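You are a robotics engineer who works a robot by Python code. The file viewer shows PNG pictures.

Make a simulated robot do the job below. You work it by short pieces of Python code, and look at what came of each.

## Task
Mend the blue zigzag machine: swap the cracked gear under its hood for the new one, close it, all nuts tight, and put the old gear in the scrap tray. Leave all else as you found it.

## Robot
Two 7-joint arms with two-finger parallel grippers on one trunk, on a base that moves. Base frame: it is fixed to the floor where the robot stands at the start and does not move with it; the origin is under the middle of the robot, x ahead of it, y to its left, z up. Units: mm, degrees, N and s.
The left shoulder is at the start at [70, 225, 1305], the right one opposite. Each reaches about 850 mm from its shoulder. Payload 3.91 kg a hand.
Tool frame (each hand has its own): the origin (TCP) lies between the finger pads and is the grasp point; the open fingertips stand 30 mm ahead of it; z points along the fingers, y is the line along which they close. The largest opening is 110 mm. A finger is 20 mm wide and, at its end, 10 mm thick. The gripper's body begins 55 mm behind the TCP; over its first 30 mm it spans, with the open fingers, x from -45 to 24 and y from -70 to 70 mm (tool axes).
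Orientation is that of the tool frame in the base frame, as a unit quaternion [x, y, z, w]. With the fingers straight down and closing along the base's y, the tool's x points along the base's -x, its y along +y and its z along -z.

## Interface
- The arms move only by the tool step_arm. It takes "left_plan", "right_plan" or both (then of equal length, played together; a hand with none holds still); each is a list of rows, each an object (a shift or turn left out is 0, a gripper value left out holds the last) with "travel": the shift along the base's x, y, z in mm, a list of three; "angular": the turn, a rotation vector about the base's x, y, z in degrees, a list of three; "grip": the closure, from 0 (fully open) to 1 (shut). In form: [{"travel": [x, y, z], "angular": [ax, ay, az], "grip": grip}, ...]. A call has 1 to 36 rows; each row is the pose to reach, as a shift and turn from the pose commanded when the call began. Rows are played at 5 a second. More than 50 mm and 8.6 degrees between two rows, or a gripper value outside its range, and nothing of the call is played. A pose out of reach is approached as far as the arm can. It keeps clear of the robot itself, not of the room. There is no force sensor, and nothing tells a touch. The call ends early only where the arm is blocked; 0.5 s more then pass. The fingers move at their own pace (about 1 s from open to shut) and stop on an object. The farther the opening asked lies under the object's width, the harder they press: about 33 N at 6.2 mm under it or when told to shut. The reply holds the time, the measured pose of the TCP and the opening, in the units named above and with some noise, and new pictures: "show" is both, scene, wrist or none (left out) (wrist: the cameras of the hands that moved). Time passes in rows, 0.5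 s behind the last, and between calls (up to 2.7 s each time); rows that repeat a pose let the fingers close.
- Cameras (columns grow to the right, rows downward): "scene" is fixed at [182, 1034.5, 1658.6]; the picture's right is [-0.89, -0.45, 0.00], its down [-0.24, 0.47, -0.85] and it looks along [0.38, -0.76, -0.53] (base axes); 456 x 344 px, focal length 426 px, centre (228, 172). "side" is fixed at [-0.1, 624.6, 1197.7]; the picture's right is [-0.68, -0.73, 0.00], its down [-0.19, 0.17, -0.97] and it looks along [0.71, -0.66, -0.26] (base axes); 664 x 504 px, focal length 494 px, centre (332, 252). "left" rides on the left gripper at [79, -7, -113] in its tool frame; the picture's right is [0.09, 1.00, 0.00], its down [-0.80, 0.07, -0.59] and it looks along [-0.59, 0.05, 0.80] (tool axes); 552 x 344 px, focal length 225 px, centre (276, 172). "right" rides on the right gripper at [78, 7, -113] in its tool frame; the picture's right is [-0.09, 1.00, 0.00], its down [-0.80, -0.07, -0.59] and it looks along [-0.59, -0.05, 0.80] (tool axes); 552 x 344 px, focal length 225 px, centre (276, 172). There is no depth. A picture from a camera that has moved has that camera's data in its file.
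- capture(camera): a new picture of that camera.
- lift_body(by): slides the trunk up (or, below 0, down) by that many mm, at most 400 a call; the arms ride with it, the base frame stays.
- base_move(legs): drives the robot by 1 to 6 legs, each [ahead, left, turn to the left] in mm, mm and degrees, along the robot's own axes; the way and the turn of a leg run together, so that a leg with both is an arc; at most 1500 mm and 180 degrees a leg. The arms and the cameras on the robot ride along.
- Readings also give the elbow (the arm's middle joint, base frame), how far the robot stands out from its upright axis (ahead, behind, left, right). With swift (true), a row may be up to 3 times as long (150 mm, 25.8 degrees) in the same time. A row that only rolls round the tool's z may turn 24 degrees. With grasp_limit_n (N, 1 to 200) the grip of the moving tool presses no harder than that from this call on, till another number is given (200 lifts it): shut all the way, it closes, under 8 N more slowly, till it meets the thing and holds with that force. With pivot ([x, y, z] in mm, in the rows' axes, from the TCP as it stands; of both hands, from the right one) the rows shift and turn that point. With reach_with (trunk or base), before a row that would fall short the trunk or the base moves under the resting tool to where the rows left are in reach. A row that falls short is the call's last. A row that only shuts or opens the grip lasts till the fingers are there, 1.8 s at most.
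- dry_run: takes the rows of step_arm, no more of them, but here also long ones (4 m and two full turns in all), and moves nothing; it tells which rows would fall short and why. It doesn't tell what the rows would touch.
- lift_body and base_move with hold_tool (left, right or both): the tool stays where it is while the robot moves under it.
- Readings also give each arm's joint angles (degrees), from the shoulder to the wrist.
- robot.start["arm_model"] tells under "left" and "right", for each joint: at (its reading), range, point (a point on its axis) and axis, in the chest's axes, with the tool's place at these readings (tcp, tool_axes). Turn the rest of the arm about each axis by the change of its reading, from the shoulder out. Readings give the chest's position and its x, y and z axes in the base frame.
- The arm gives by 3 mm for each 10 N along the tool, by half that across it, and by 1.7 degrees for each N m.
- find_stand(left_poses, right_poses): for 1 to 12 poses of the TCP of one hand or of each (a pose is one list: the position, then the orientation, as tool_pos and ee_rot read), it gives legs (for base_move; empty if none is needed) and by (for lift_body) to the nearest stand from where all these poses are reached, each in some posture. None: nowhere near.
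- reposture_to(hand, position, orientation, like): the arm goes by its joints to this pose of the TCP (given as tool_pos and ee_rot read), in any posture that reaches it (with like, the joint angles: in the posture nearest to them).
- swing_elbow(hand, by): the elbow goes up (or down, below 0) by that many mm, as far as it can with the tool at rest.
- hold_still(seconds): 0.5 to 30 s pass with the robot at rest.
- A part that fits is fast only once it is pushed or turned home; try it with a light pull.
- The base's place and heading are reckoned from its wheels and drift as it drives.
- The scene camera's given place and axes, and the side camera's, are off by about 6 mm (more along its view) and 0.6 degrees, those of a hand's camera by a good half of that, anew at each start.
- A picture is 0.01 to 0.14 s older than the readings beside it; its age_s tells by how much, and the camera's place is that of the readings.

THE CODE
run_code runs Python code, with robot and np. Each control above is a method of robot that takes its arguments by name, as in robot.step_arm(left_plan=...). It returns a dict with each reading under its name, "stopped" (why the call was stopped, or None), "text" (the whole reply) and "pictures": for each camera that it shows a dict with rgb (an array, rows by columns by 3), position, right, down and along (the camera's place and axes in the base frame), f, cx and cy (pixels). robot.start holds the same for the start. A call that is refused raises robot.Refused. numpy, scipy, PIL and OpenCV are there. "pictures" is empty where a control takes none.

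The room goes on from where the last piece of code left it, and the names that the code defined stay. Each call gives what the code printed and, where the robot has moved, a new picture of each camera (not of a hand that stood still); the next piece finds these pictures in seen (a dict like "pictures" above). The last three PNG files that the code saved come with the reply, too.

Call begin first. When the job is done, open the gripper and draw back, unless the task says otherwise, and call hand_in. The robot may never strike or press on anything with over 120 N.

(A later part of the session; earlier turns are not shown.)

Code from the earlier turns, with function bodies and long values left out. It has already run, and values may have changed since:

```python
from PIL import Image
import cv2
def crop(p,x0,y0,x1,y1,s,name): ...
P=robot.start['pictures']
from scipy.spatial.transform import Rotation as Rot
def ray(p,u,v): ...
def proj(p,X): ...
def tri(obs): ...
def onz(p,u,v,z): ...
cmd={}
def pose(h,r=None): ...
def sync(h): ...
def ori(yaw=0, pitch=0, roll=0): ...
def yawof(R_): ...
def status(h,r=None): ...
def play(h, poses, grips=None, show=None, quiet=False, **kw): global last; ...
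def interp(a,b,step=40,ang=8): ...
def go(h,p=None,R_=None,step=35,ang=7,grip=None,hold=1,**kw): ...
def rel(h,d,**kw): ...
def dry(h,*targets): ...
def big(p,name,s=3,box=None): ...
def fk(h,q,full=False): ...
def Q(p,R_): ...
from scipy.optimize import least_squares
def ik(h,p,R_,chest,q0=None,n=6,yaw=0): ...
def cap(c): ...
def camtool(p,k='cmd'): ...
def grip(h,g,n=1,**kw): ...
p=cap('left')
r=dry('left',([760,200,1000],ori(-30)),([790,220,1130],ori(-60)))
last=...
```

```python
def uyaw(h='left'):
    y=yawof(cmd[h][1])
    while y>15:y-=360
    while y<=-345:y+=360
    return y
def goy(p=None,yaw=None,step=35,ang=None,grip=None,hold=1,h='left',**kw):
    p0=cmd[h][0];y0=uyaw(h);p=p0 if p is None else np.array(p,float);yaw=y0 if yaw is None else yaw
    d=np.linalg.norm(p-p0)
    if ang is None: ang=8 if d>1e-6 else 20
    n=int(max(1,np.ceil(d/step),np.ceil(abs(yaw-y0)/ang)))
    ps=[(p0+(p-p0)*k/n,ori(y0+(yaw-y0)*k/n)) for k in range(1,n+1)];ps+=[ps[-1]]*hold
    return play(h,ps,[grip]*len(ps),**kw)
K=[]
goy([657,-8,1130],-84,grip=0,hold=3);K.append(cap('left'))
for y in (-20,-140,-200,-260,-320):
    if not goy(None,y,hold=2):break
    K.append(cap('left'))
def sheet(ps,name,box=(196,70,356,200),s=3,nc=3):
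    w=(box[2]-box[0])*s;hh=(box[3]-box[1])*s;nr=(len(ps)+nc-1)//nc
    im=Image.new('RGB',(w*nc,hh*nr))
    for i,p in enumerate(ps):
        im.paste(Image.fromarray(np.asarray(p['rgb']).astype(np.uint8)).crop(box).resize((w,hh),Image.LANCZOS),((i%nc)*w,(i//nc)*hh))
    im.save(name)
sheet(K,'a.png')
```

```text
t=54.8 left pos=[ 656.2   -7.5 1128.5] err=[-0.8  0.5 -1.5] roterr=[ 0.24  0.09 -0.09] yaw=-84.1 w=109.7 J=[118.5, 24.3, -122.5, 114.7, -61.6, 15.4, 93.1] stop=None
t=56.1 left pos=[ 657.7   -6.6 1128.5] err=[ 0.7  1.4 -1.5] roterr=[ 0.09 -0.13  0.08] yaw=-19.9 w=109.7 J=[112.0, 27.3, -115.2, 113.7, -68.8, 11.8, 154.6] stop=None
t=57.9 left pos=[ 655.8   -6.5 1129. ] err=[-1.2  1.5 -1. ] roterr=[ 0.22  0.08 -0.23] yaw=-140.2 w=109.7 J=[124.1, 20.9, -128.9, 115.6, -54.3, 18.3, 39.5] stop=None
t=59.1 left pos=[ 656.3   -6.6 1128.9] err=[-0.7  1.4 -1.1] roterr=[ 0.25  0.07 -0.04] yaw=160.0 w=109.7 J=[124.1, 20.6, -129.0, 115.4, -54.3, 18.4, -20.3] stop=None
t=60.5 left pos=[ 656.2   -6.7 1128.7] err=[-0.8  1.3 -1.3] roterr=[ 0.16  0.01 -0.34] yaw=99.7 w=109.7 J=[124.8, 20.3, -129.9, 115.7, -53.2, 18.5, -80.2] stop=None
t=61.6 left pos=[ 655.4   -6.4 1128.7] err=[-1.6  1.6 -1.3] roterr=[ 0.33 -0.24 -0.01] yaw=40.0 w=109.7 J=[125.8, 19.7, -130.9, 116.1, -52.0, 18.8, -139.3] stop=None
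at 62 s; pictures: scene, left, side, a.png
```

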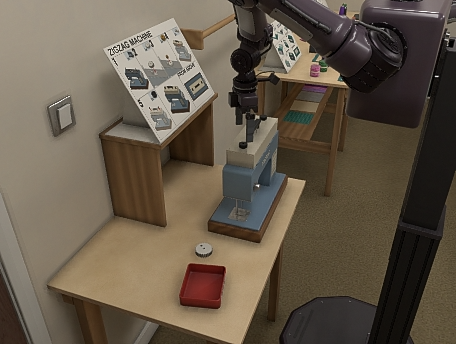

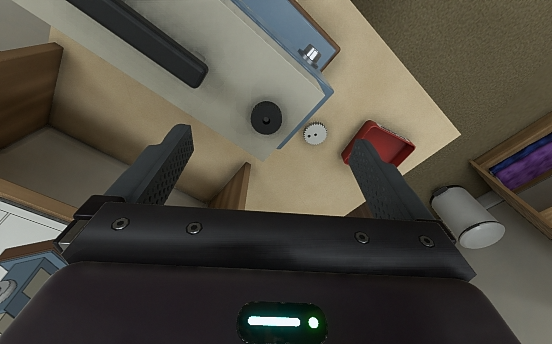

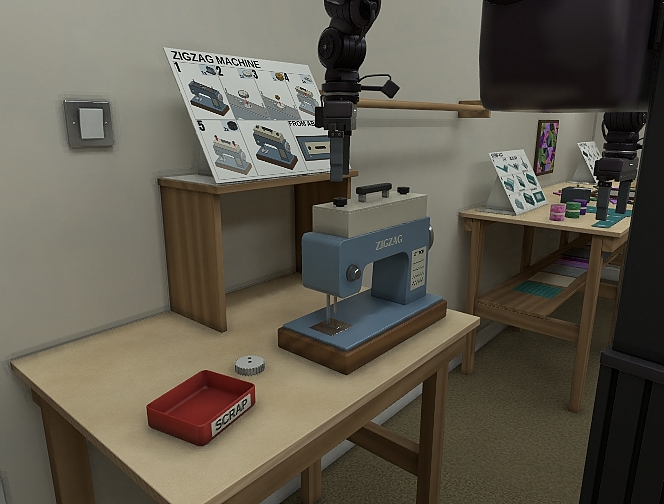

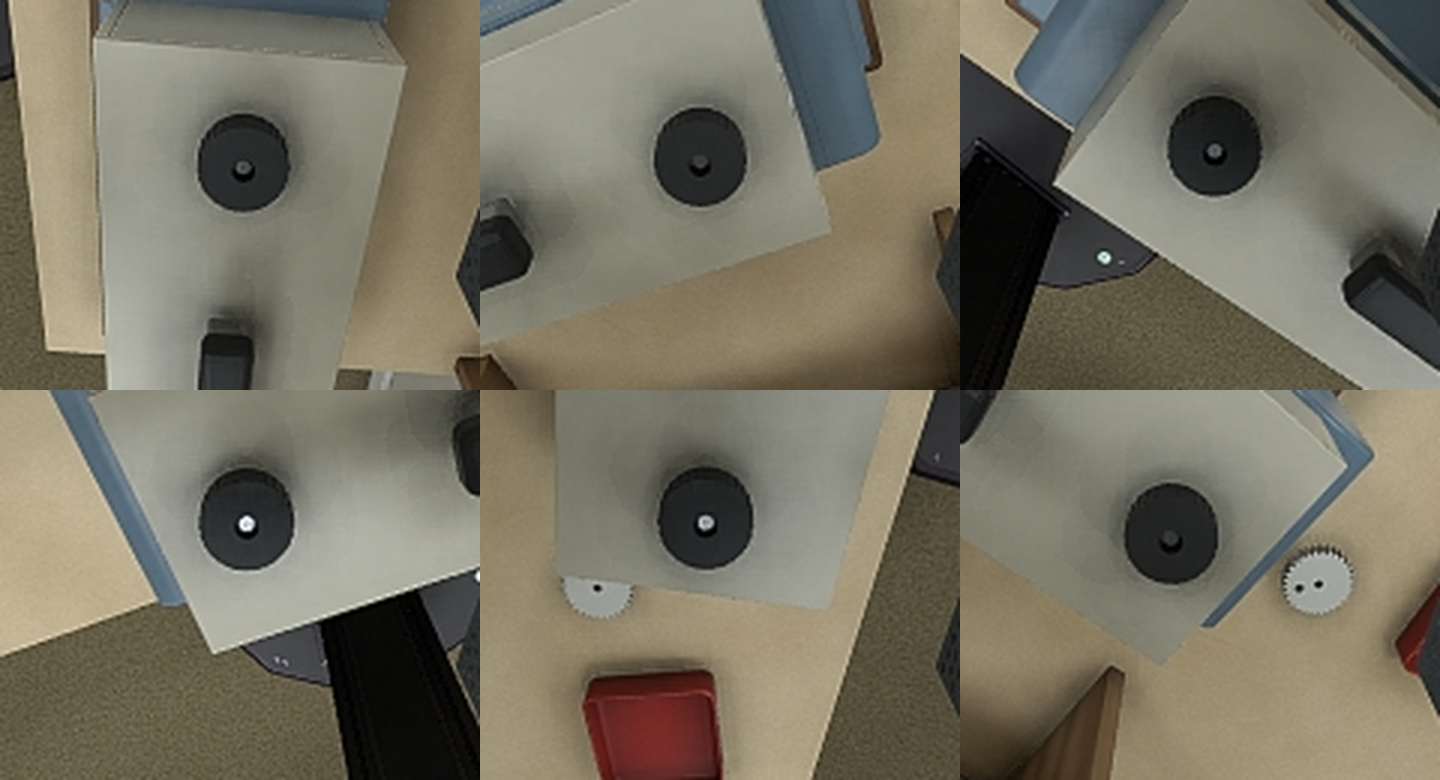

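```python
dp=np.array([-0.8,1.2,-1.3]);dR=Rot.from_rotvec([0.2,0,-0.1],degrees=True)
for p in K: p['cmd']=(p['cmd'][0]+dp,dR*p['cmd'][1])
cmd['left']=(cmd['left'][0]+dp,dR*cmd['left'][1])
goy([657,-8,1190],-270,hold=3);K.append(cap('left'))
goy([700,-60,1150],-200,hold=3);K.append(cap('left'))
goy([620,-20,1140],-170,hold=3);K.append(cap('left'))
goy([680,-223,1130],-174,hold=3);K.append(cap('left'))
goy(None,-264,hold=2);K.append(cap('left'))
goy(None,-84,hold=2);K.append(cap('left'))
goy(None,-24,hold=2);K.append(cap('left'))
goy([670,-150,1220],-84,hold=3);K.append(cap('left'))
goy([660,-60,1220],-84,hold=3);K.append(cap('left'))
go('left',[660,-30,1150],ori(-84,-15),hold=3);K.append(cap('left'))
go('left',[650,-20,1140],ori(-84,0,-15),hold=3);K.append(cap('left'))
go('left',[660,-8,1120],ori(-84),hold=3);K.append(cap('left'))
sheet(K[6:],'a.png',box=(0,0,552,220),s=1,nc=3)
```

```text
t=63.7 left pos=[ 658.    -7.7 1190.6] err=[1.  0.3 0.6] roterr=[ 0.08 -0.24 -0.  ] yaw=90.0 w=109.7 J=[128.5, 24.7, -121.5, 116.2, -62.6, 24.9, -91.9] stop=None
t=66.3 left pos=[ 700.1  -59.8 1151.1] err=[0.1 0.2 1.1] roterr=[ 0.09 -0.13  0.3 ] yaw=160.3 w=109.7 J=[113.5, 15.7, -114.8, 99.7, -68.3, 19.0, -26.8] stop=None
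t=68.0 left pos=[ 621.2  -18.2 1140.3] err=[1.2 1.8 0.3] roterr=[ 0.25 -0.21 -0.13] yaw=-170.1 w=109.7 J=[111.9, 27.2, -111.2, 120.3, -71.1, 11.1, 11.3] stop=None
t=70.1 left pos=[ 681.  -221.1 1129.2] err=[ 1.   1.9 -0.8] roterr=[0.11 0.01 0.31] yaw=-173.7 w=109.7 J=[106.2, -12.5, -110.1, 75.2, -70.9, 21.1, 5.0] stop=None
t=71.6 left pos=[ 681.3 -222.9 1128.7] err=[ 1.3  0.1 -1.3] roterr=[ 0.26 -0.23 -0.09] yaw=95.9 w=109.7 J=[116.6, -15.9, -121.5, 79.7, -55.3, 31.4, -75.7] stop=None
t=73.9 left pos=[ 680.5 -223.  1129.6] err=[ 0.5  0.  -0.4] roterr=[0.24 0.09 0.32] yaw=-83.7 w=109.7 J=[105.9, -12.6, -109.1, 74.7, -72.2, 20.8, 94.5] stop=None
t=75.6 left pos=[ 681.6 -221.6 1129.2] err=[ 1.6  1.4 -0.8] roterr=[ 0.16  0.2  -0.01] yaw=-24.0 w=109.7 J=[102.9, -11.8, -105.6, 73.4, -75.9, 17.4, 151.8] stop=None
t=77.9 left pos=[ 674.1 -149.3 1220.3] err=[4.1 0.7 0.3] roterr=[0.06 0.41 0.16] yaw=-83.8 w=109.7 J=[123.3, 1.9, -110.4, 93.8, -68.4, 32.2, 98.3] stop=None
t=79.2 left pos=[ 662.8  -59.4 1218.1] err=[ 2.8  0.6 -1.9] roterr=[0.07 0.25 0.16] yaw=-83.8 w=109.7 J=[125.6, 18.0, -112.8, 108.8, -68.6, 28.6, 95.7] stop=None
t=80.7 left pos=[ 661.7  -30.  1151.2] err=[1.7 0.  1.2] roterr=[0.14 0.18 0.16] yaw=-83.8 w=109.7 J=[120.6, 6.5, -121.4, 103.6, -72.8, 25.8, 95.1] stop=None
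t=82.1 left pos=[ 650.8  -20.7 1139.6] err=[ 0.8 -0.7 -0.4] roterr=[ 0.37  0.24 -0.  ] yaw=-83.9 w=109.7 J=[115.4, 21.2, -120.6, 104.1, -65.4, 33.0, 86.3] stop=None
t=83.4 left pos=[ 660.    -8.1 1120.5] err=[ 0.  -0.1  0.5] roterr=[0.06 0.41 0.08] yaw=-83.9 w=109.7 J=[116.6, 24.0, -122.4, 113.3, -61.5, 14.5, 92.2] stop=None
at 83 s; pictures: scene, left, side, a.png
```

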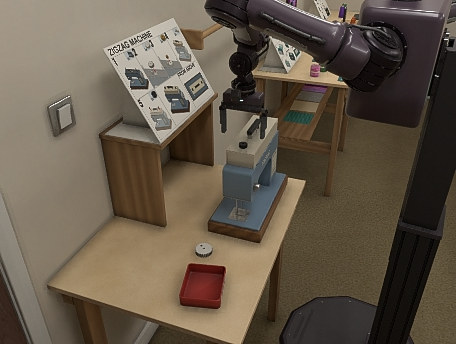

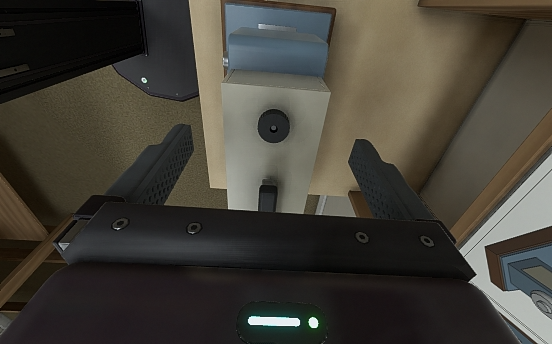

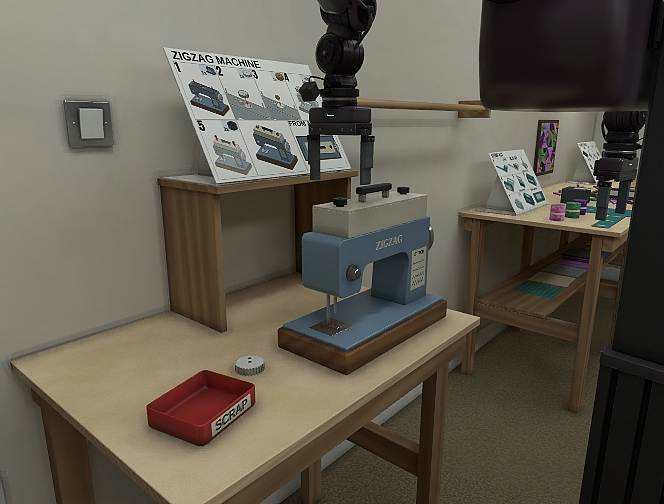

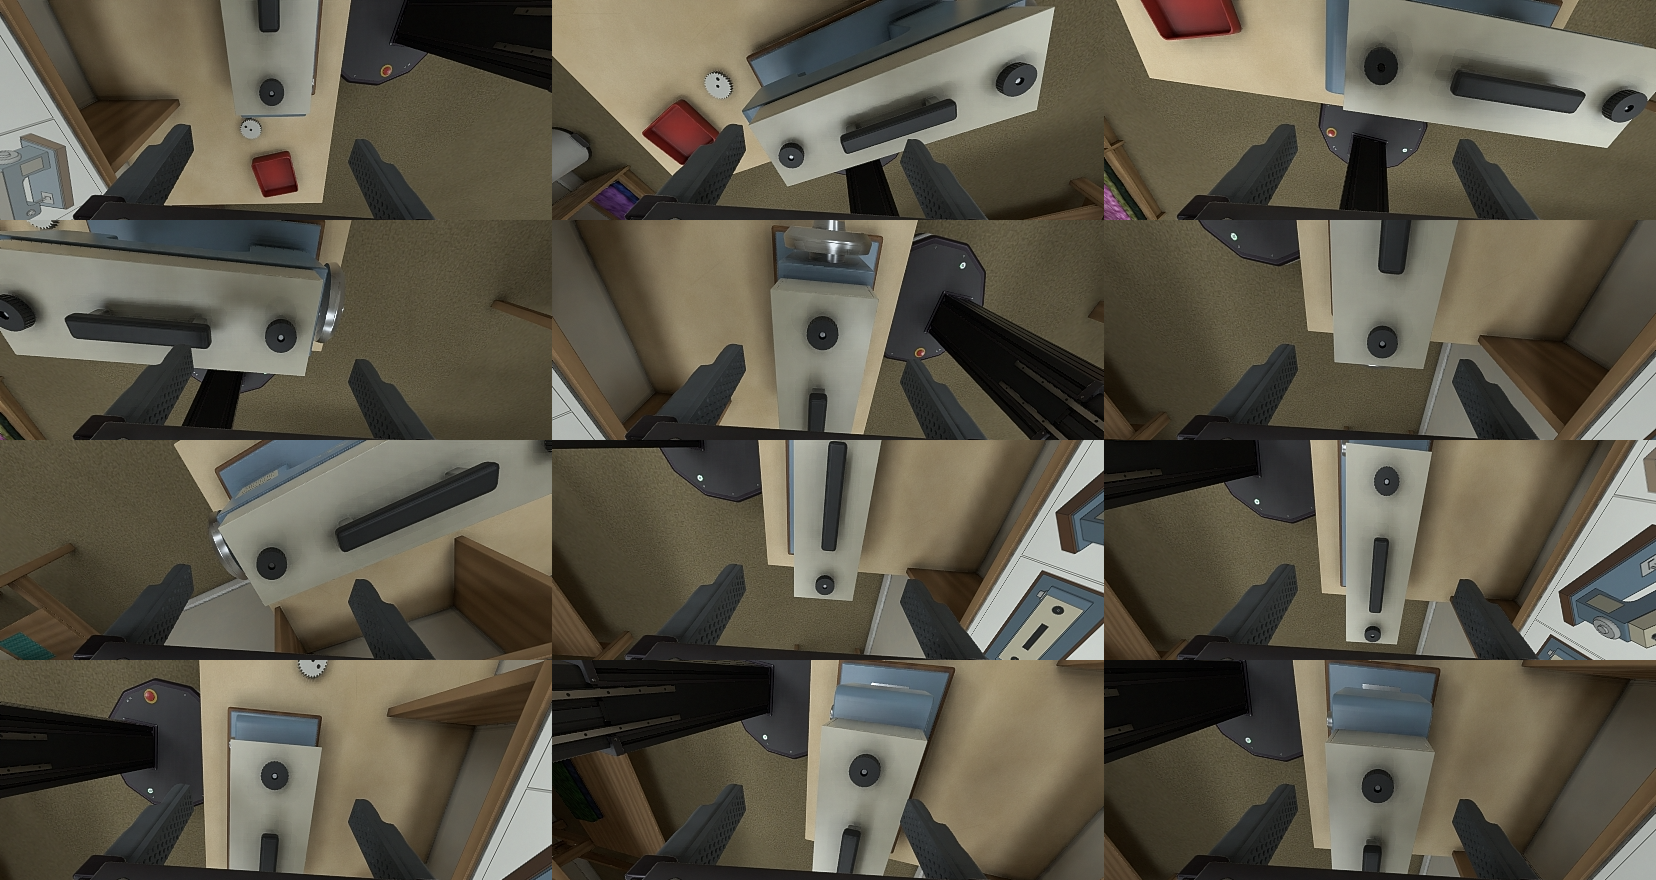

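```python
from scipy import ndimage as ndi
CR0=np.array([[0.09,1.0,0.0],[-0.80,0.07,-0.59],[-0.59,0.05,0.80]])
# nominal axes from averaged given data
CR0=np.mean([p['meas'][1].inv().apply(np.array([p['right'],p['down'],p['along']])) for p in K],0)
U,_,Vt=np.linalg.svd(CR0);CR0=U@Vt
print(CR0, np.mean([camtool(p,'meas') for p in K],0),np.std([camtool(p,'meas') for p in K],0),np.std([camtool(p,'cmd') for p in K],0))
CP0=np.mean([camtool(p,'meas') for p in K],0)
def mkcam(tp,tR,c):
    A=Rot.from_rotvec(c[3:6],degrees=True).apply(CR0);A=tR.apply(A)
    return dict(position=tp+tR.apply(CP0+c[:3]),right=A[0],down=A[1],along=A[2],f=224.6,cx=276.,cy=172.)
def gray(p): return np.asarray(p['rgb']).astype(float).mean(2)
TH=np.linspace(0,2*np.pi,24,endpoint=False);DIRS=np.c_[np.cos(TH),np.sin(TH)]
def blob(p,uv,rad):
    g=gray(p);s=4;x0=int(uv[0]-rad);y0=int(uv[1]-rad);n=int(2*rad)
    if x0<0 or y0<0 or x0+n>552 or y0+n>215:return None
    c=cv2.resize(g[y0:y0+n,x0:x0+n],None,fx=s,fy=s,interpolation=cv2.INTER_CUBIC)
    m=c<75;lab,k=ndi.label(m)
    if k==0:return None
    w=lab[n*s//4:3*n*s//4,n*s//4:3*n*s//4];ids=np.bincount(w[w>0]);
    if len(ids)==0:return None
    m=ndi.binary_fill_holes(lab==ids.argmax())
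    if m[0].any() or m[-1].any() or m[:,0].any() or m[:,-1].any():return None
    yy,xx=np.nonzero(m);pts=np.c_[x0+(xx+.5)/s,y0+(yy+.5)/s]
    return (pts@DIRS.T).max(0)
A_=np.linspace(0,2*np.pi,48,endpoint=False);CIR=np.c_[np.cos(A_),np.sin(A_),0*A_]
def cyl(cam,xyz,r,h):
    pts=np.r_[xyz+r*CIR,xyz+r*CIR-[0,0,h]];return (proj(cam,pts)@DIRS.T).max(0)
N0=[np.array([660,-11,1055.]),np.array([681,-224,1055.])]
OB=[]
for i,p in enumerate(K):
    for j in (0,1):
        uv=proj(p,N0[j]-[0,0,5]);d=np.linalg.norm(N0[j]-p['position'])
        s=blob(p,uv,225*15/d*1.45+7)
        if s is not None:OB.append((i,j,s))
print([(i,j) for i,j,s in OB])
def getpose(p,mode):
    if mode=='mix':
        # mean of the reading and the camera's given place
        tp,tR=p['meas'];tp2=np.array(p['position'])-tR.apply(CP0)
        return 0.75*tp+0.25*tp2,tR
    return p[mode]
for mode in('cmd','meas','mix'):
    def f(x):
        out=[]
        for i,j,s in OB:
            cam=mkcam(*getpose(K[i],mode),x[:6]);out.append(cyl(cam,x[6+3*j:9+3*j],x[12],x[13])-s)
        return np.r_[np.concatenate(out),x[:3]/3*2,x[3:6]/.4*2]
    r=least_squares(f,np.r_[np.zeros(6),N0[0],N0[1],14,10],loss='soft_l1',f_scale=0.7)
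    print(mode,r.x,np.sqrt(np.mean(r.fun**2)))
    print(np.sqrt((r.fun[:-6].reshape(-1,24)**2).mean(1)))
```

```text
[[ 0.09  1.    0.  ]
 [-0.8   0.07 -0.59]
 [-0.59  0.05  0.8 ]] [  79.07   -7.06 -112.88] [1.34 1.14 0.77] [1.47 2.18 1.11]
[(0, 0), (1, 0), (2, 0), (3, 0), (4, 0), (5, 0), (6, 0), (7, 0), (8, 0), (9, 1), (10, 1), (11, 1), (12, 1), (13, 1), (14, 0), (14, 1), (15, 0), (16, 0), (17, 0)]
cmd [  -1.79   -0.96    4.46   -0.71    0.15   -0.29  660.36  -11.4  1058.36  684.34 -226.78 1059.43   13.46   10.59] 1.094168145429503
[0.51 0.89 2.03 0.8  1.51 0.73 0.58 0.67 1.63 2.45 0.48 1.16 0.35 0.46 0.3  0.46 0.78 0.45 0.94]
meas [  -2.26    1.71    6.02   -0.      0.12   -0.1   660.67  -11.05 1058.97  685.54 -225.87 1057.94   13.32   10.64] 1.0816472732481552
[0.96 0.47 1.8  0.79 1.65 0.51 1.35 0.64 2.17 1.94 0.31 0.71 0.78 0.51 0.6  0.42 0.33 0.57 0.76]
mix [  -1.97    1.56    4.87   -0.05    0.12   -0.12  660.95  -10.86 1059.56  685.81 -225.46 1059.11   13.37   10.45] 1.0681862985407193
[0.81 0.49 1.92 0.99 1.72 0.45 1.16 0.64 2.03 1.95 0.32 0.69 0.65 0.44 0.65 0.42 0.43 0.51 0.85]
at 83 s; pictures: none, as the robot has not moved
```

```python
def blob2(p,uv,rad):
    g=gray(p);s=4;x0=int(uv[0]-rad);y0=int(uv[1]-rad);n=int(2*rad)
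    if x0<0 or y0<0 or x0+n>552 or y0+n>215:return None
    c=cv2.resize(g[y0:y0+n,x0:x0+n],None,fx=s,fy=s,interpolation=cv2.INTER_CUBIC)
    mid=c[n*s*3//8:5*n*s//8,n*s*3//8:5*n*s//8];lo=np.median(mid)
    m=c<lo+25;lab,k=ndi.label(m)
    w=lab[n*s//4:3*n*s//4,n*s//4:3*n*s//4];ids=np.bincount(w[w>0])
    m=ndi.binary_fill_holes(lab==ids.argmax())
    if m[0].any() or m[-1].any() or m[:,0].any() or m[:,-1].any():return None
    cy,cx=ndi.center_of_mass(m);pts=[]
    gs=ndi.gaussian_filter(c,2)
    for a in np.linspace(0,2*np.pi,120,endpoint=False):
        t=np.arange(0,n*s/2*1.3,0.5);xx=cx+t*np.cos(a);yy=cy+t*np.sin(a)
        mm=ndi.map_coordinates(m.astype(float),[yy,xx],order=0);k=np.nonzero(mm>0.5)[0].max()
        v=ndi.map_coordinates(gs,[yy,xx],order=1,mode='nearest');d=np.gradient(v)
        k0=max(k-12,0);kk=k0+np.argmax(d[k0:k+14]);pts.append([x0+(xx[kk]+.5)/s,y0+(yy[kk]+.5)/s])
    return (np.array(pts)@DIRS.T).max(0)
N0=[np.array([660.6,-11,1059.]),np.array([685,-226,1059.])]
OB=[]
for i,p in enumerate(K):
    for j in (0,1):
        cam=mkcam(*p['meas'],r.x[:6])
        uv=proj(cam,N0[j]-[0,0,5]);d=np.linalg.norm(N0[j]-p['position'])
        s=blob2(p,uv,225*14/d*1.3+6)
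        if s is not None:OB.append((i,j,s))
RES={}
for mode in('cmd','meas'):
    def f(x):
        out=[]
        for i,j,s in OB:
            cam=mkcam(*getpose(K[i],mode),x[:6]);out.append(cyl(cam,x[6+3*j:9+3*j],x[12],x[13])-s)
        return np.r_[np.concatenate(out),x[:3]/3*2,x[3:6]/.4*2]
    r=least_squares(f,np.r_[np.zeros(6),N0[0],N0[1],14,10],loss='soft_l1',f_scale=0.7)
    print(mode,r.x,np.sqrt(np.mean(r.fun**2)));RES[mode]=r
    E=r.fun[:-6].reshape(-1,24);sh=E@DIRS/12
    for (i,j,s),e,t in zip(OB,E,sh):print(i,j,t,round(np.std(e-DIRS@t),2),round(e.mean(),2),K[i]['meas'][0]-K[i]['cmd'][0])
```

```text
cmd [  -0.54   -0.86    4.31   -0.57    0.01   -0.46  659.82  -11.18 1057.88  684.12 -226.89 1058.86   13.31   10.27] 0.9551758515202646
0 0 [ 0.08 -0.37] 0.12 0.04 [ 0.  -0.7 -0.2]
1 0 [0.73 0.93] 0.1 0.0 [ 1.5  0.2 -0.2]
2 0 [0.08 0.29] 0.12 0.01 [-0.4  0.3  0.3]
3 0 [ 0.18 -0.07] 0.12 0.05 [0.1 0.2 0.2]
4 0 [ 0.3  -0.42] 0.12 0.05 [0.  0.1 0. ]
5 0 [ 1.05 -0.52] 0.06 0.04 [-0.8  0.4  0. ]
6 0 [-0.01  0.19] 0.11 0.09 [1.  0.3 0.6]
7 0 [-0.27  2.12] 1.08 -1.32 [0.1 0.2 1.1]
8 0 [-0.36 -1.59] 0.14 0.11 [1.2 1.8 0.3]
9 1 [-2.26  0.92] 1.27 -1.4 [ 1.   1.9 -0.8]
10 1 [-0.2  -0.13] 0.1 0.02 [ 1.3  0.1 -1.3]
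11 1 [-0.46  1.03] 0.12 0.08 [ 0.5  0.  -0.4]
12 1 [-0.18  0.08] 0.1 0.07 [ 1.6  1.4 -0.8]
13 1 [ 0.24 -0.03] 0.1 0.12 [4.1 0.7 0.3]
14 0 [0.05 0.3 ] 0.13 -0.05 [ 2.8  0.6 -1.9]
14 1 [-0.11 -0.68] 0.12 0.1 [ 2.8  0.6 -1.9]
15 0 [0.65 0.44] 0.09 0.07 [1.7 0.  1.2]
16 0 [-0.47  0.14] 0.15 0.05 [ 0.8 -0.7 -0.4]
17 0 [-0.51 -0.26] 0.11 0.03 [ 0.  -0.1  0.5]
meas [  -1.37    2.18    6.49    0.16    0.01   -0.17  660.12  -10.86 1058.44  685.27 -226.02 1057.17   13.16    9.99] 0.9054735911091917
0 0 [ 0.6  -0.73] 0.13 0.13 [ 0.  -0.7 -0.2]
1 0 [ 0.28 -0.04] 0.11 0.12 [ 1.5  0.2 -0.2]
2 0 [ 0.61 -0.08] 0.11 0.07 [-0.4  0.3  0.3]
3 0 [-0.2  -0.15] 0.11 0.1 [0.1 0.2 0.2]
4 0 [-0.51  0.1 ] 0.11 0.07 [0.  0.1 0. ]
5 0 [-0.16  0.24] 0.09 0.04 [-0.8  0.4  0. ]
6 0 [1.69 0.03] 0.09 0.06 [1.  0.3 0.6]
7 0 [-0.42  2.15] 1.1 -1.4 [0.1 0.2 1.1]
8 0 [1.06 0.1 ] 0.12 0.02 [1.2 1.8 0.3]
9 1 [-1.04  0.71] 1.26 -1.45 [ 1.   1.9 -0.8]
10 1 [-0.09  0.32] 0.1 -0.04 [ 1.3  0.1 -1.3]
11 1 [0.35 0.24] 0.11 0.02 [ 0.5  0.  -0.4]
12 1 [-1.28 -0.06] 0.1 -0.0 [ 1.6  1.4 -0.8]
13 1 [-0.18 -0.52] 0.09 0.03 [4.1 0.7 0.3]
14 0 [-0.8   0.12] 0.13 0.02 [ 2.8  0.6 -1.9]
14 1 [0.1  0.06] 0.12 0.06 [ 2.8  0.6 -1.9]
15 0 [-0.31  0.13] 0.09 0.01 [1.7 0.  1.2]
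16 0 [-0.29 -0.01] 0.15 0.17 [ 0.8 -0.7 -0.4]
17 0 [ 0.1  -0.21] 0.11 0.05 [ 0.  -0.1  0.5]
at 83 s; pictures: none, as the robot has not moved
```

```python
OB=[o for o in OB if o[0] not in(7,9)]
def avgpose(p,w=0.5):
    (a,A),(b,B)=p['cmd'],p['meas']
    return a+(b-a)*w,Rot.from_rotvec((B*A.inv()).as_rotvec()*w)*A
FT=np.array([(190.3,125.2),(194,150),(356.2,139.3),(348,162)])
for w in (0,0.3,0.5,0.7,1):
    def f(x):
        out=[]
        for i,j,s in OB:
            cam=mkcam(*avgpose(K[i],w),x[:6]);e=cyl(cam,x[6+3*j:9+3*j],x[12],x[13])-s
            t=e@DIRS/12;out+= [t/0.5,(e-DIRS@t)/0.12/3]
        cam=mkcam(np.zeros(3),Rot.identity(),x[:6])
        ft=(proj(cam,[[x[14],-55,x[15]],[-x[14],-55,x[15]],[x[14],55,x[15]],[-x[14],55,x[15]]])-FT).ravel()/0.5
        return np.r_[np.concatenate(out),ft,x[:3]/3.5,x[3:6]/.35,(x[15]-29.5)/1.5]
    r=least_squares(f,np.r_[np.zeros(6),N0[0],N0[1],14,10,10,30])
    sd=np.sqrt(np.diag(np.linalg.inv(r.jac.T@r.jac)))
    print(w,r.x,round(r.cost,1));RES[w]=r
print(sd,r.fun[-15:-7]*.5)
```

```text
0 [  -2.97    0.45    5.9    -0.27    0.39   -0.43  659.6   -11.24 1058.46  684.02 -226.39 1058.74   13.15    9.37    9.4    29.24] 47.8
0.3 [  -2.92    0.85    6.16   -0.18    0.34   -0.36  659.75  -11.14 1058.69  684.39 -226.17 1058.58   13.12    9.32    9.4    29.37] 35.5
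0.5 [  -2.88    1.11    6.32   -0.12    0.31   -0.31  659.85  -11.07 1058.85  684.64 -226.01 1058.47   13.11    9.3     9.39   29.45] 32.3
0.7 [  -2.85    1.38    6.46   -0.06    0.28   -0.26  659.95  -11.   1059.01  684.89 -225.87 1058.36   13.09    9.27    9.39   29.51] 33.1
1 [  -2.79    1.79    6.66    0.02    0.24   -0.18  660.1   -10.9  1059.23  685.26 -225.64 1058.19   13.07    9.23    9.39   29.6 ] 41.8
[0.46 0.54 1.01 0.14 0.14 0.14 0.13 0.13 1.03 0.24 0.24 1.08 0.06 0.24 0.19 0.95] [ 0.28  0.28  0.13  0.27 -0.61 -0.05 -0.16  0.21]
at 83 s; pictures: none, as the robot has not moved
```

```python
CAL=RES[0.5].x[:6].copy()
def cam(p,w=0.5):
    c=mkcam(*avgpose(p,w),CAL);c['rgb']=p['rgb'];return c
KC=[cam(p) for p in K]
print(tri([(KC[0],228,82.7),(KC[2],227.7,131),(KC[3],267.3,157.7),(KC[4],312.7,143),(KC[5],325,95.7)]))
print(tri([(KC[0],331,92),(KC[1],312.7,147),(KC[4],221.3,132),(KC[5],262.7,161.7)]))
print('stud',tri([(KC[0],196+243/3,70+167/3),(KC[1],196+220/3,70+162/3),(KC[2],196+255/3,70+150/3),(KC[3],196+246/3,70+133/3),(KC[4],196+226/3,70+132/3),(KC[5],196+210/3,70+148/3)]))
NL=np.array([659.85,-11.07,1058.8]);NR=np.array([684.6,-226.0,1058.6])
big(K[8],'a.png',5,(230,0,552,160));big(K[7],'b.png',4,(180,0,520,200));big(K[14],'c.png',6,(220,0,350,215))
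```

```text
(array([ 613.6 ,   12.23, 1044.01]), [[-0.6, -0.2], [0.2, 0.3], [-0.1, 0.1], [-0.9, 0.1], [0.0, -0.5]])
(array([ 698.99,   21.6 , 1045.09]), [[0.1, 0.2], [0.4, 0.6], [0.3, -0.8], [0.8, 0.0]])
stud (array([ 659.88,  -11.12, 1056.48]), [[0.4, -0.3], [0.3, 0.3], [0.3, 0.5], [0.3, 0.1], [-0.2, -0.3], [0.6, -0.2]])
at 83 s; pictures: a.png, b.png, c.png
```

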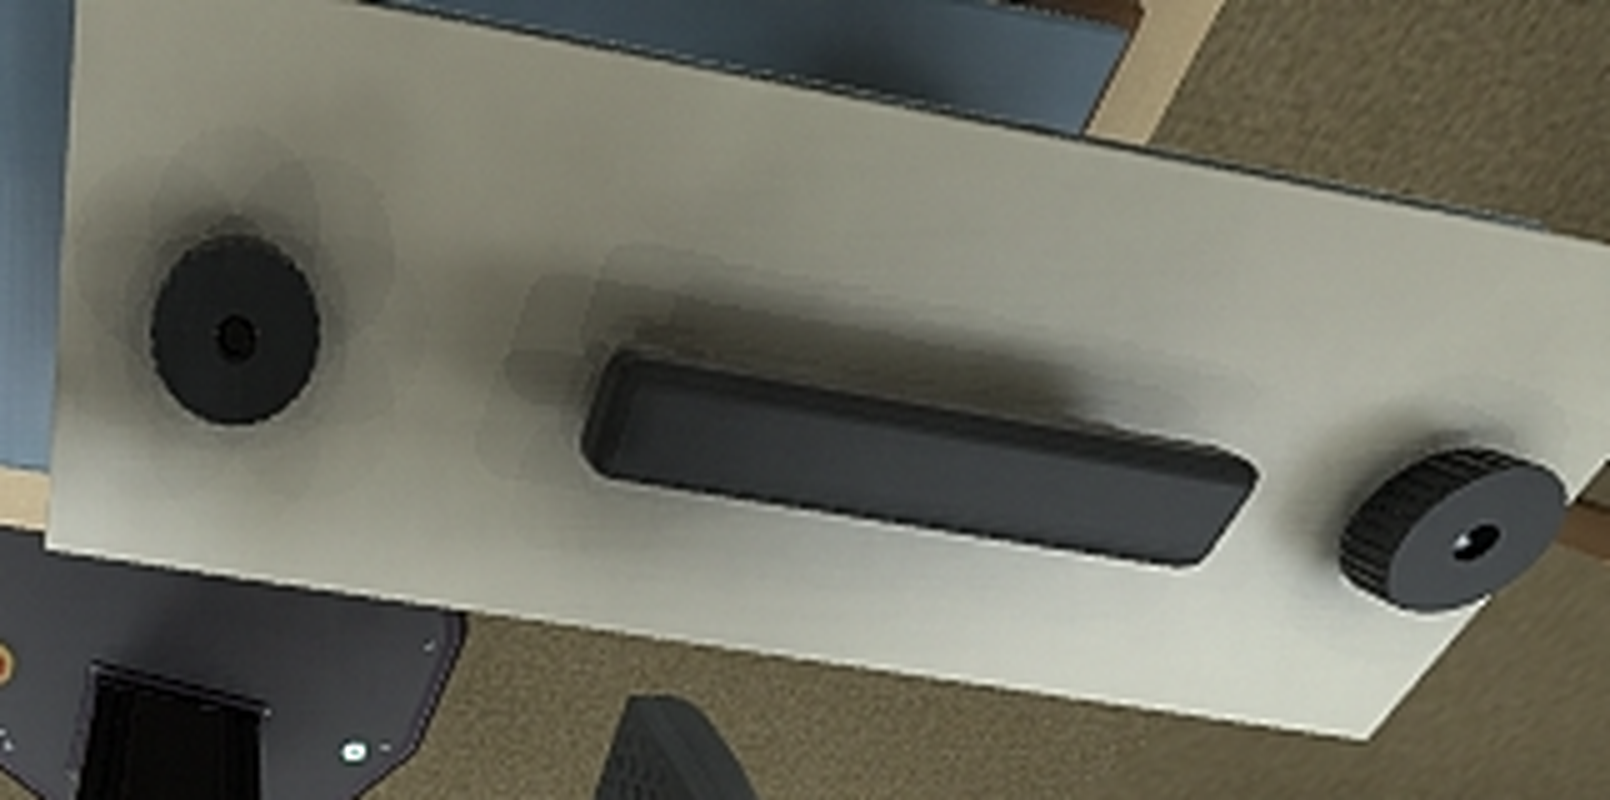

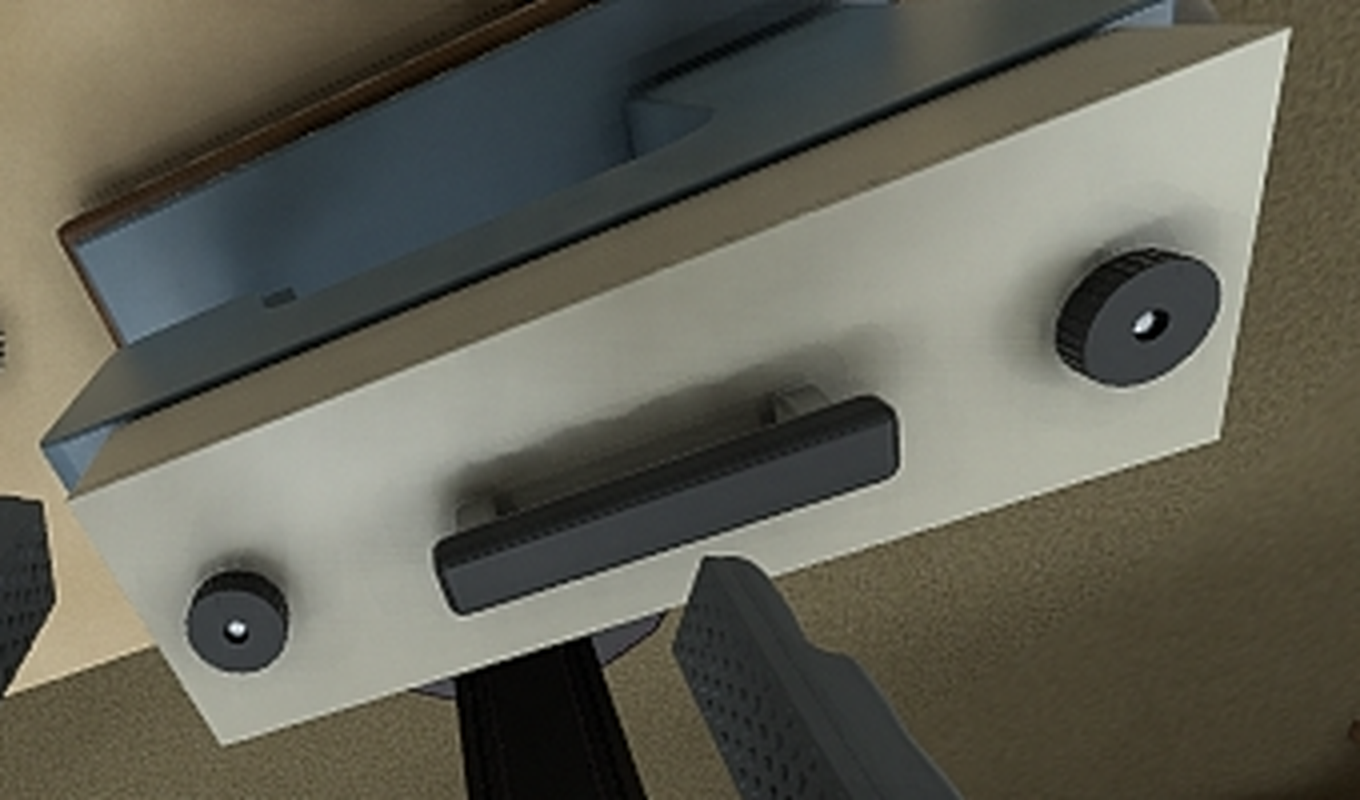

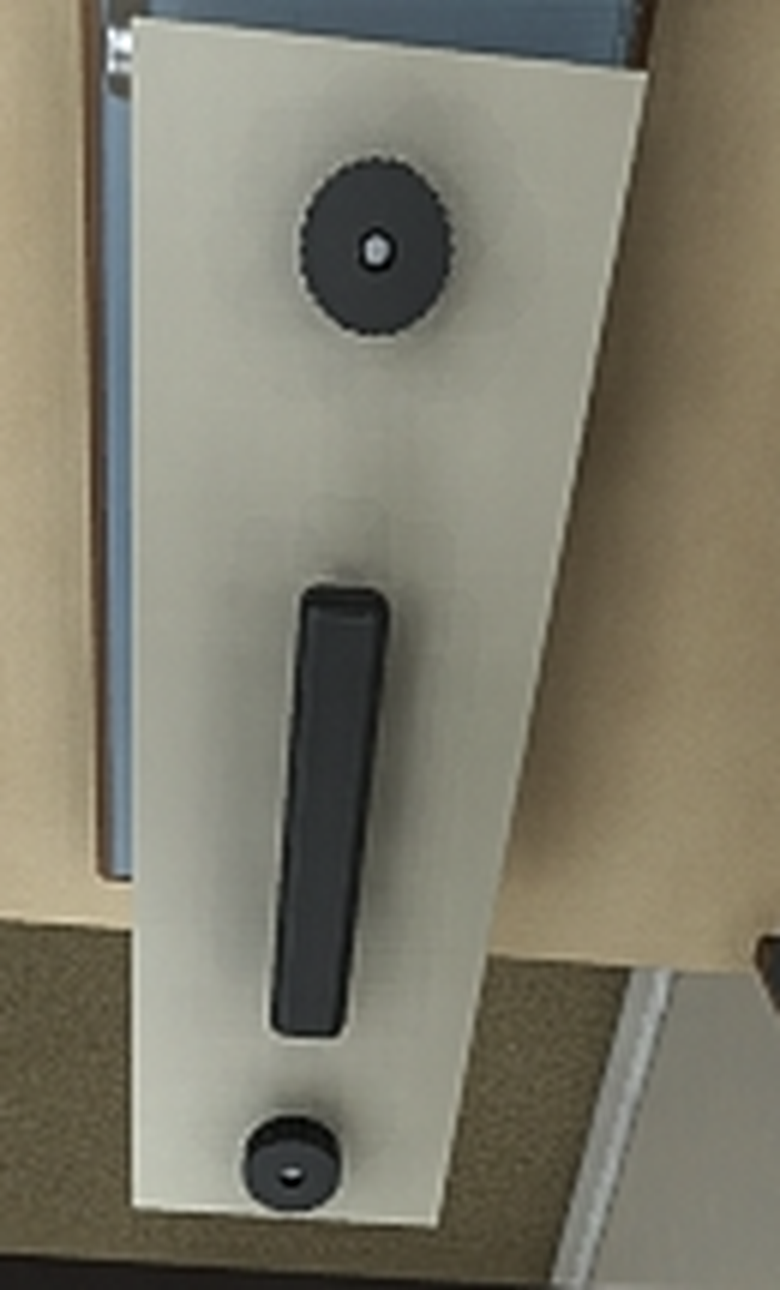

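```python
def W2G(w): return 1-w/110.
def fitnut(p,guess,r=13.11,h=9.3,w=0.5,fixz=True):
    c=cam(p,w);uv=proj(c,np.array(guess)-[0,0,h/2]);d=np.linalg.norm(np.array(guess)-c['position'])
    s=blob2(p,uv,225*(r+1)/d*1.2+4)
    if s is None:return None
    if fixz: rr=least_squares(lambda x:cyl(c,np.r_[x,guess[2]],r,h)-s,np.array(guess[:2]),loss='soft_l1',f_scale=.3)
    else: rr=least_squares(lambda x:cyl(c,x,r,h)-s,np.array(guess),loss='soft_l1',f_scale=.3)
    return rr.x,round(float(np.std(rr.fun)),2)
goy([NL[0],NL[1],1105],-84,hold=0,quiet=True)
goy(None,-330,hold=2,grip=W2G(56))
p=cap('left');print(fitnut(p,NL),fitnut(p,NL,fixz=False),camtool(p,'meas'))
goy([NL[0],NL[1],1077.5],step=7,hold=3)
p=cap('left');print(fitnut(p,NL),fitnut(p,NL,fixz=False));big(p,'a.png',7,(210,90,340,200))
s=cap('side');big(s,'b.png',9,(300,150,420,230))
```

```text
t=87.1 left pos=[ 659.4  -10.1 1105.6] err=[-0.45  0.97  0.6 ] roterr=[-0.03  0.11  0.02] yaw=30.0 w=55.7 J=[120.2, 19.7, -129.8, 113.7, -53.0, 15.2, -150.9] stop=None
(array([660.89, -11.12]), 0.12) (array([ 660.7 ,  -11.24, 1059.28]), 0.12) [  76.49   -5.42 -113.16]
t=88.6 left pos=[ 660.4  -11.2 1078.3] err=[ 0.55 -0.13  0.8 ] roterr=[-0.03  0.11  0.38] yaw=30.4 w=55.7 J=[116.4, 18.4, -131.4, 111.9, -51.3, 12.0, -151.2] stop=None
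None None
at 89 s; pictures: scene, left, side, a.png, b.png
```

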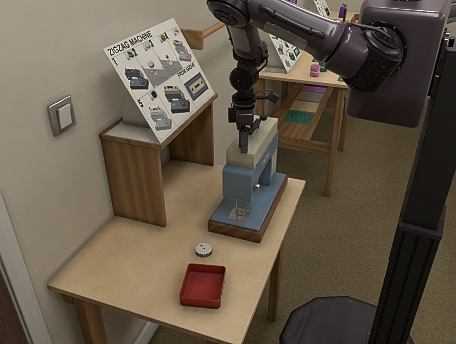

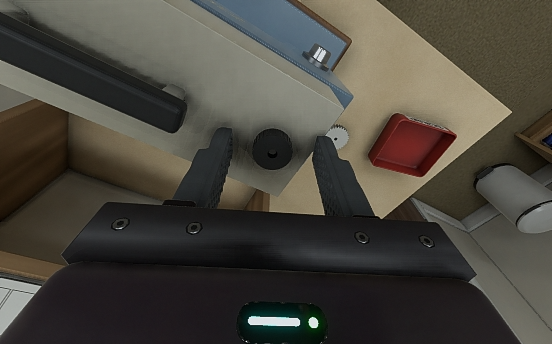

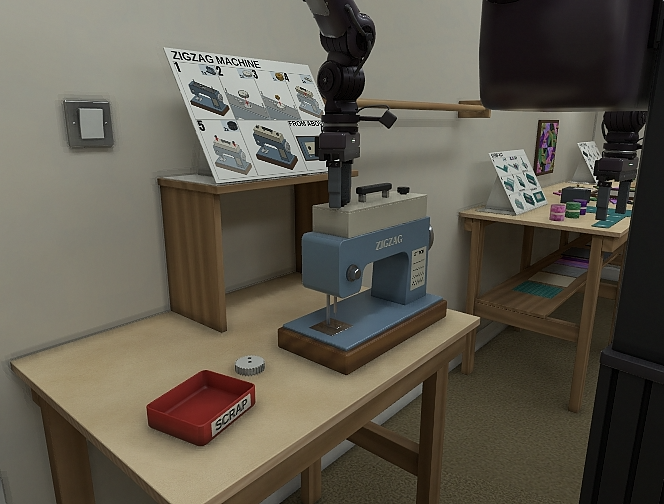

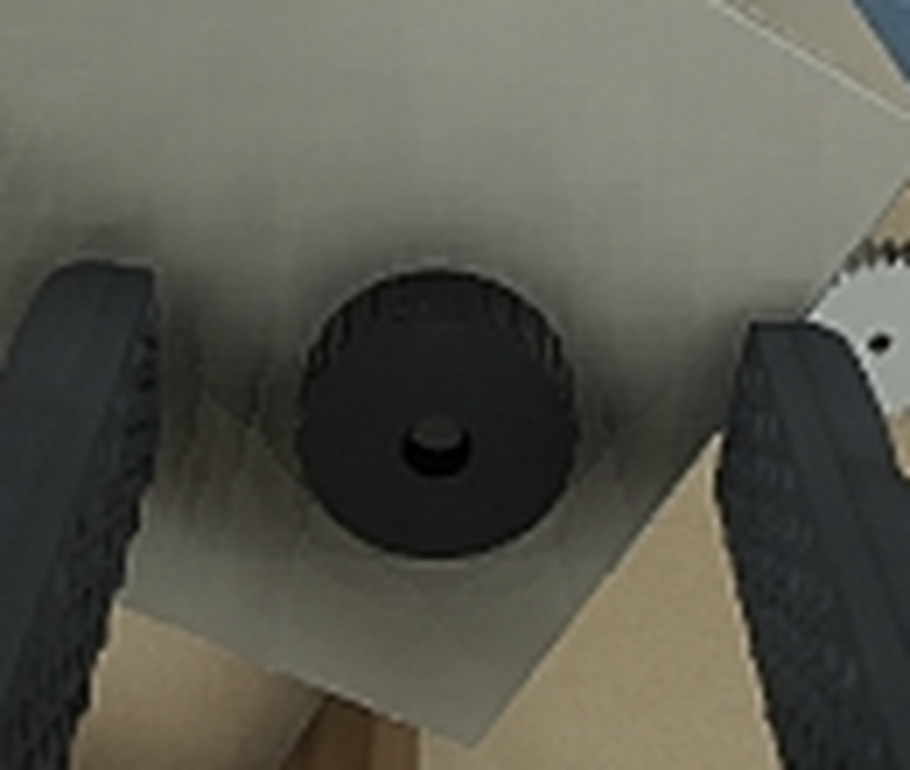

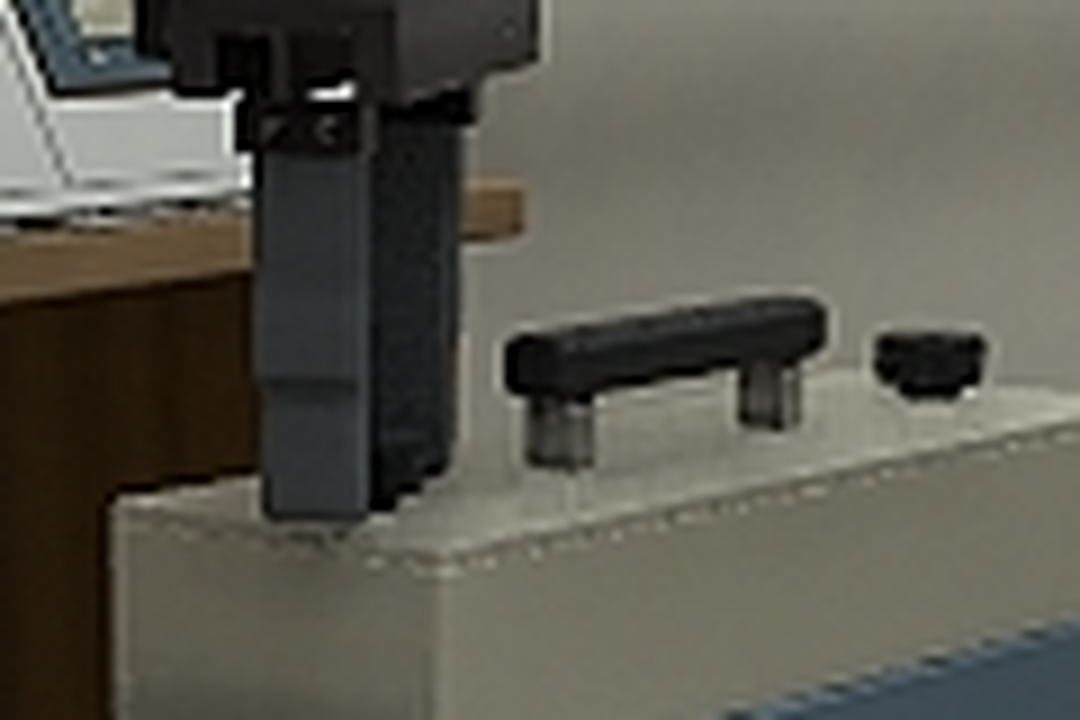

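```python
def roll(yaw,dz=0,ang=15,hold=1,**kw): return goy(cmd['left'][0]+[0,0,dz],yaw,ang=ang,hold=hold,**kw)
grip('left',1,2,grasp_limit_n=200)
V=[cap('left')]
for y,a in((-290,6),(-200,10),(-110,12),(-15,12)):
    if not roll(y,0.4,ang=a):break
    V.append(cap('left'))
grip('left',W2G(44),1);V.append(cap('left'))
sheet(V,'a.png',box=(235,112,312,182),s=7)
print(fitnut(V[-1],NL,fixz=False))
```

```text
t=89.8 left pos=[ 660.9  -11.7 1078.4] err=[ 1.05 -0.63  0.9 ] roterr=[-0.36  0.02  0.16] yaw=30.2 w=23.7 J=[116.4, 18.8, -131.5, 112.0, -51.0, 11.8, -151.3] stop=None
t=91.6 left pos=[ 660.9  -11.4 1078.5] err=[ 1.05 -0.33  0.6 ] roterr=[-0.35 -0.1  -0.04] yaw=70.0 w=23.3 J=[111.8, 22.0, -125.8, 111.3, -57.2, 9.2, -114.2] stop=None
t=93.7 left pos=[ 659.8  -10.6 1078.3] err=[-0.05  0.47 -0.  ] roterr=[-0.04 -0.23  0.08] yaw=160.1 w=23.3 J=[102.8, 26.1, -115.4, 109.8, -67.6, 4.0, -27.7] stop=None
t=95.6 left pos=[ 660.2  -11.  1078.5] err=[ 0.35  0.07 -0.2 ] roterr=[-0.04  0.25  0.21] yaw=-109.8 w=23.3 J=[100.0, 27.3, -111.9, 109.1, -70.6, 3.0, 61.0] stop=None
t=97.5 left pos=[ 659.8  -11.3 1078. ] err=[-0.05 -0.23 -1.1 ] roterr=[-0.1   0.13  0.41] yaw=-14.6 w=23.0 J=[97.8, 28.3, -108.9, 108.9, -73.1, 1.6, 155.3] stop=None
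t=98.5 left pos=[ 662.4   -9.9 1079.9] err=[2.55 1.17 0.8 ] roterr=[-0.1   0.13 -0.06] yaw=-15.1 w=44.3 J=[97.9, 28.2, -108.8, 108.7, -73.3, 1.9, 154.8] stop=None
(array([ 660.3 ,  -11.66, 1060.08]), 0.13)
at 99 s; pictures: scene, left, side, a.png
```

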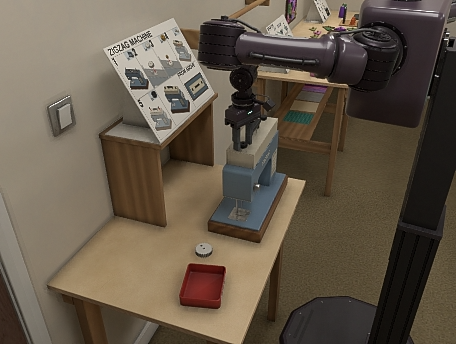

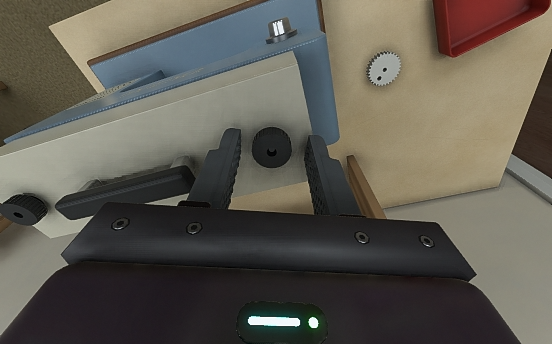

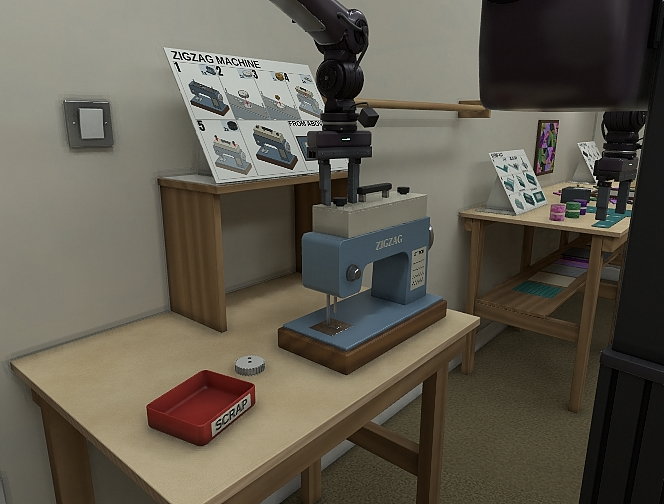

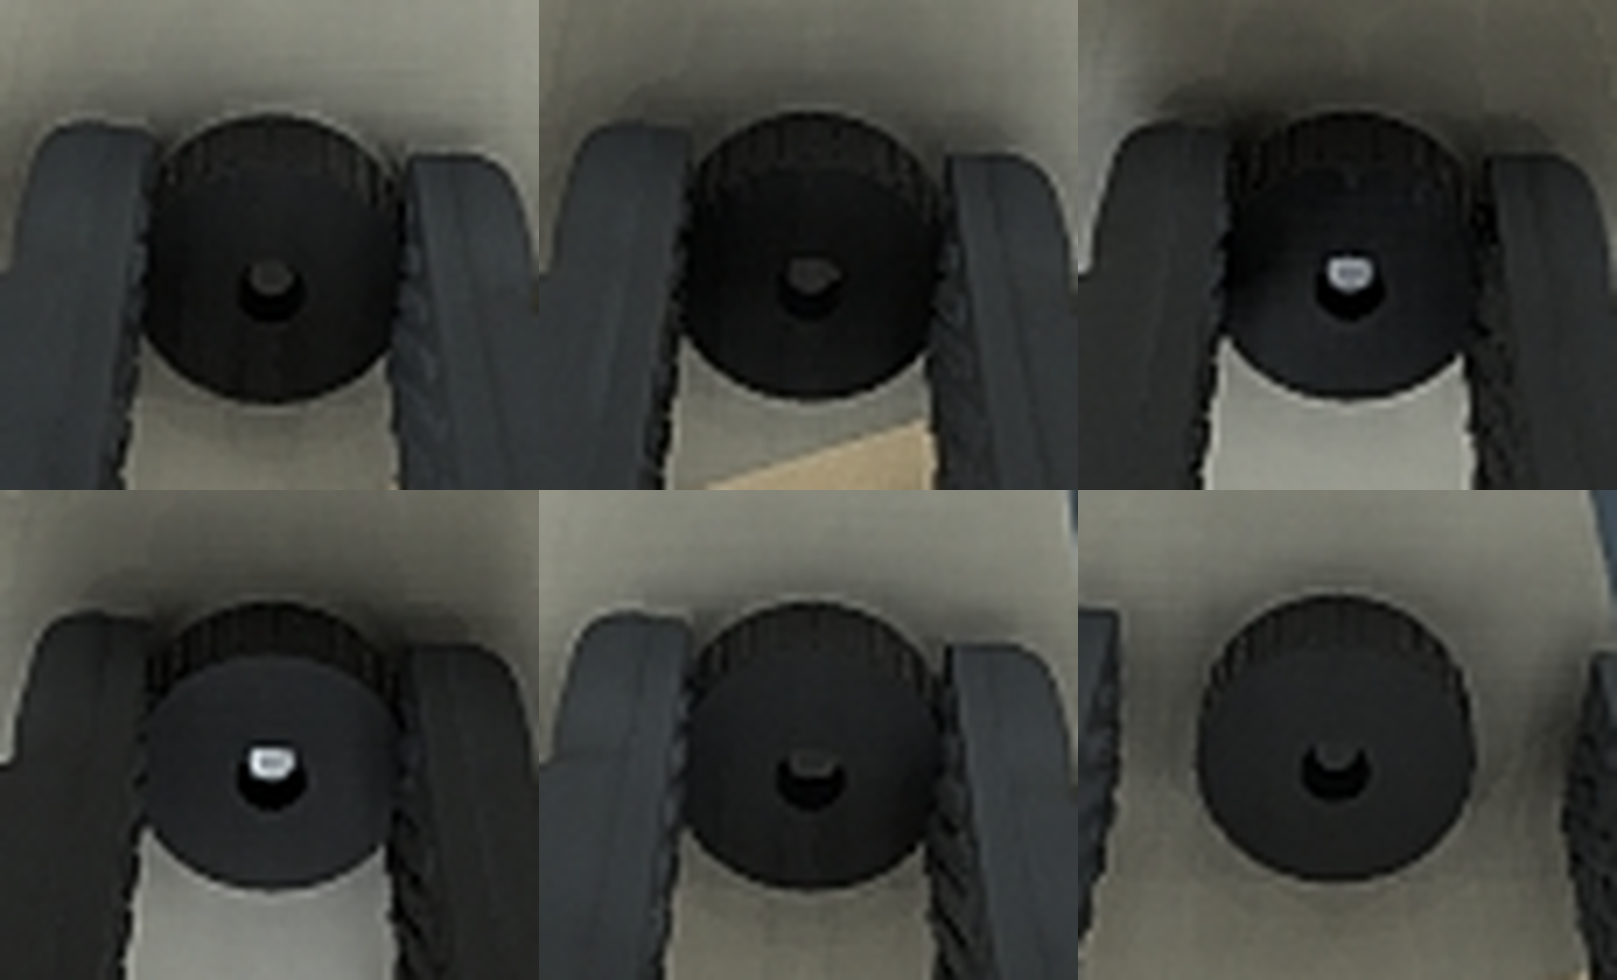

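```python
def stroke(N,z0,y0,y1,dz,op=44,ang=14):
    goy([N[0],N[1],z0],None,hold=0,quiet=True)
    if not goy(None,y0,hold=1,ang=22,quiet=True):return False
    grip('left',1,2,quiet=True)
    return roll(y1,dz,ang=ang,hold=1)
def pull(d=4):
    a=cap('left');rel('left',[0,0,d],step=2,hold=3);b=cap('left');return a,b
stroke(NL,1078.5,-335,-15,1.5)
a,b=pull();sheet([a,b],'a.png',box=(215,92,332,202),s=7,nc=2)
```

```text
t=108.6 left pos=[ 661.2  -11.6 1080.5] err=[ 1.35 -0.53  0.5 ] roterr=[-0.45  0.06  0.52] yaw=-14.5 w=23.2 J=[98.8, 28.5, -109.1, 109.4, -72.9, 2.3, 155.7] stop=None
t=109.6 left pos=[ 661.2  -11.7 1080.5] err=[ 1.35 -0.63 -3.5 ] roterr=[-0.23  0.03  0.64] yaw=-14.4 w=23.2 J=[98.8, 28.4, -109.0, 109.6, -73.0, 2.2, 156.0] stop=None
at 110 s; pictures: scene, left, side, a.png
```

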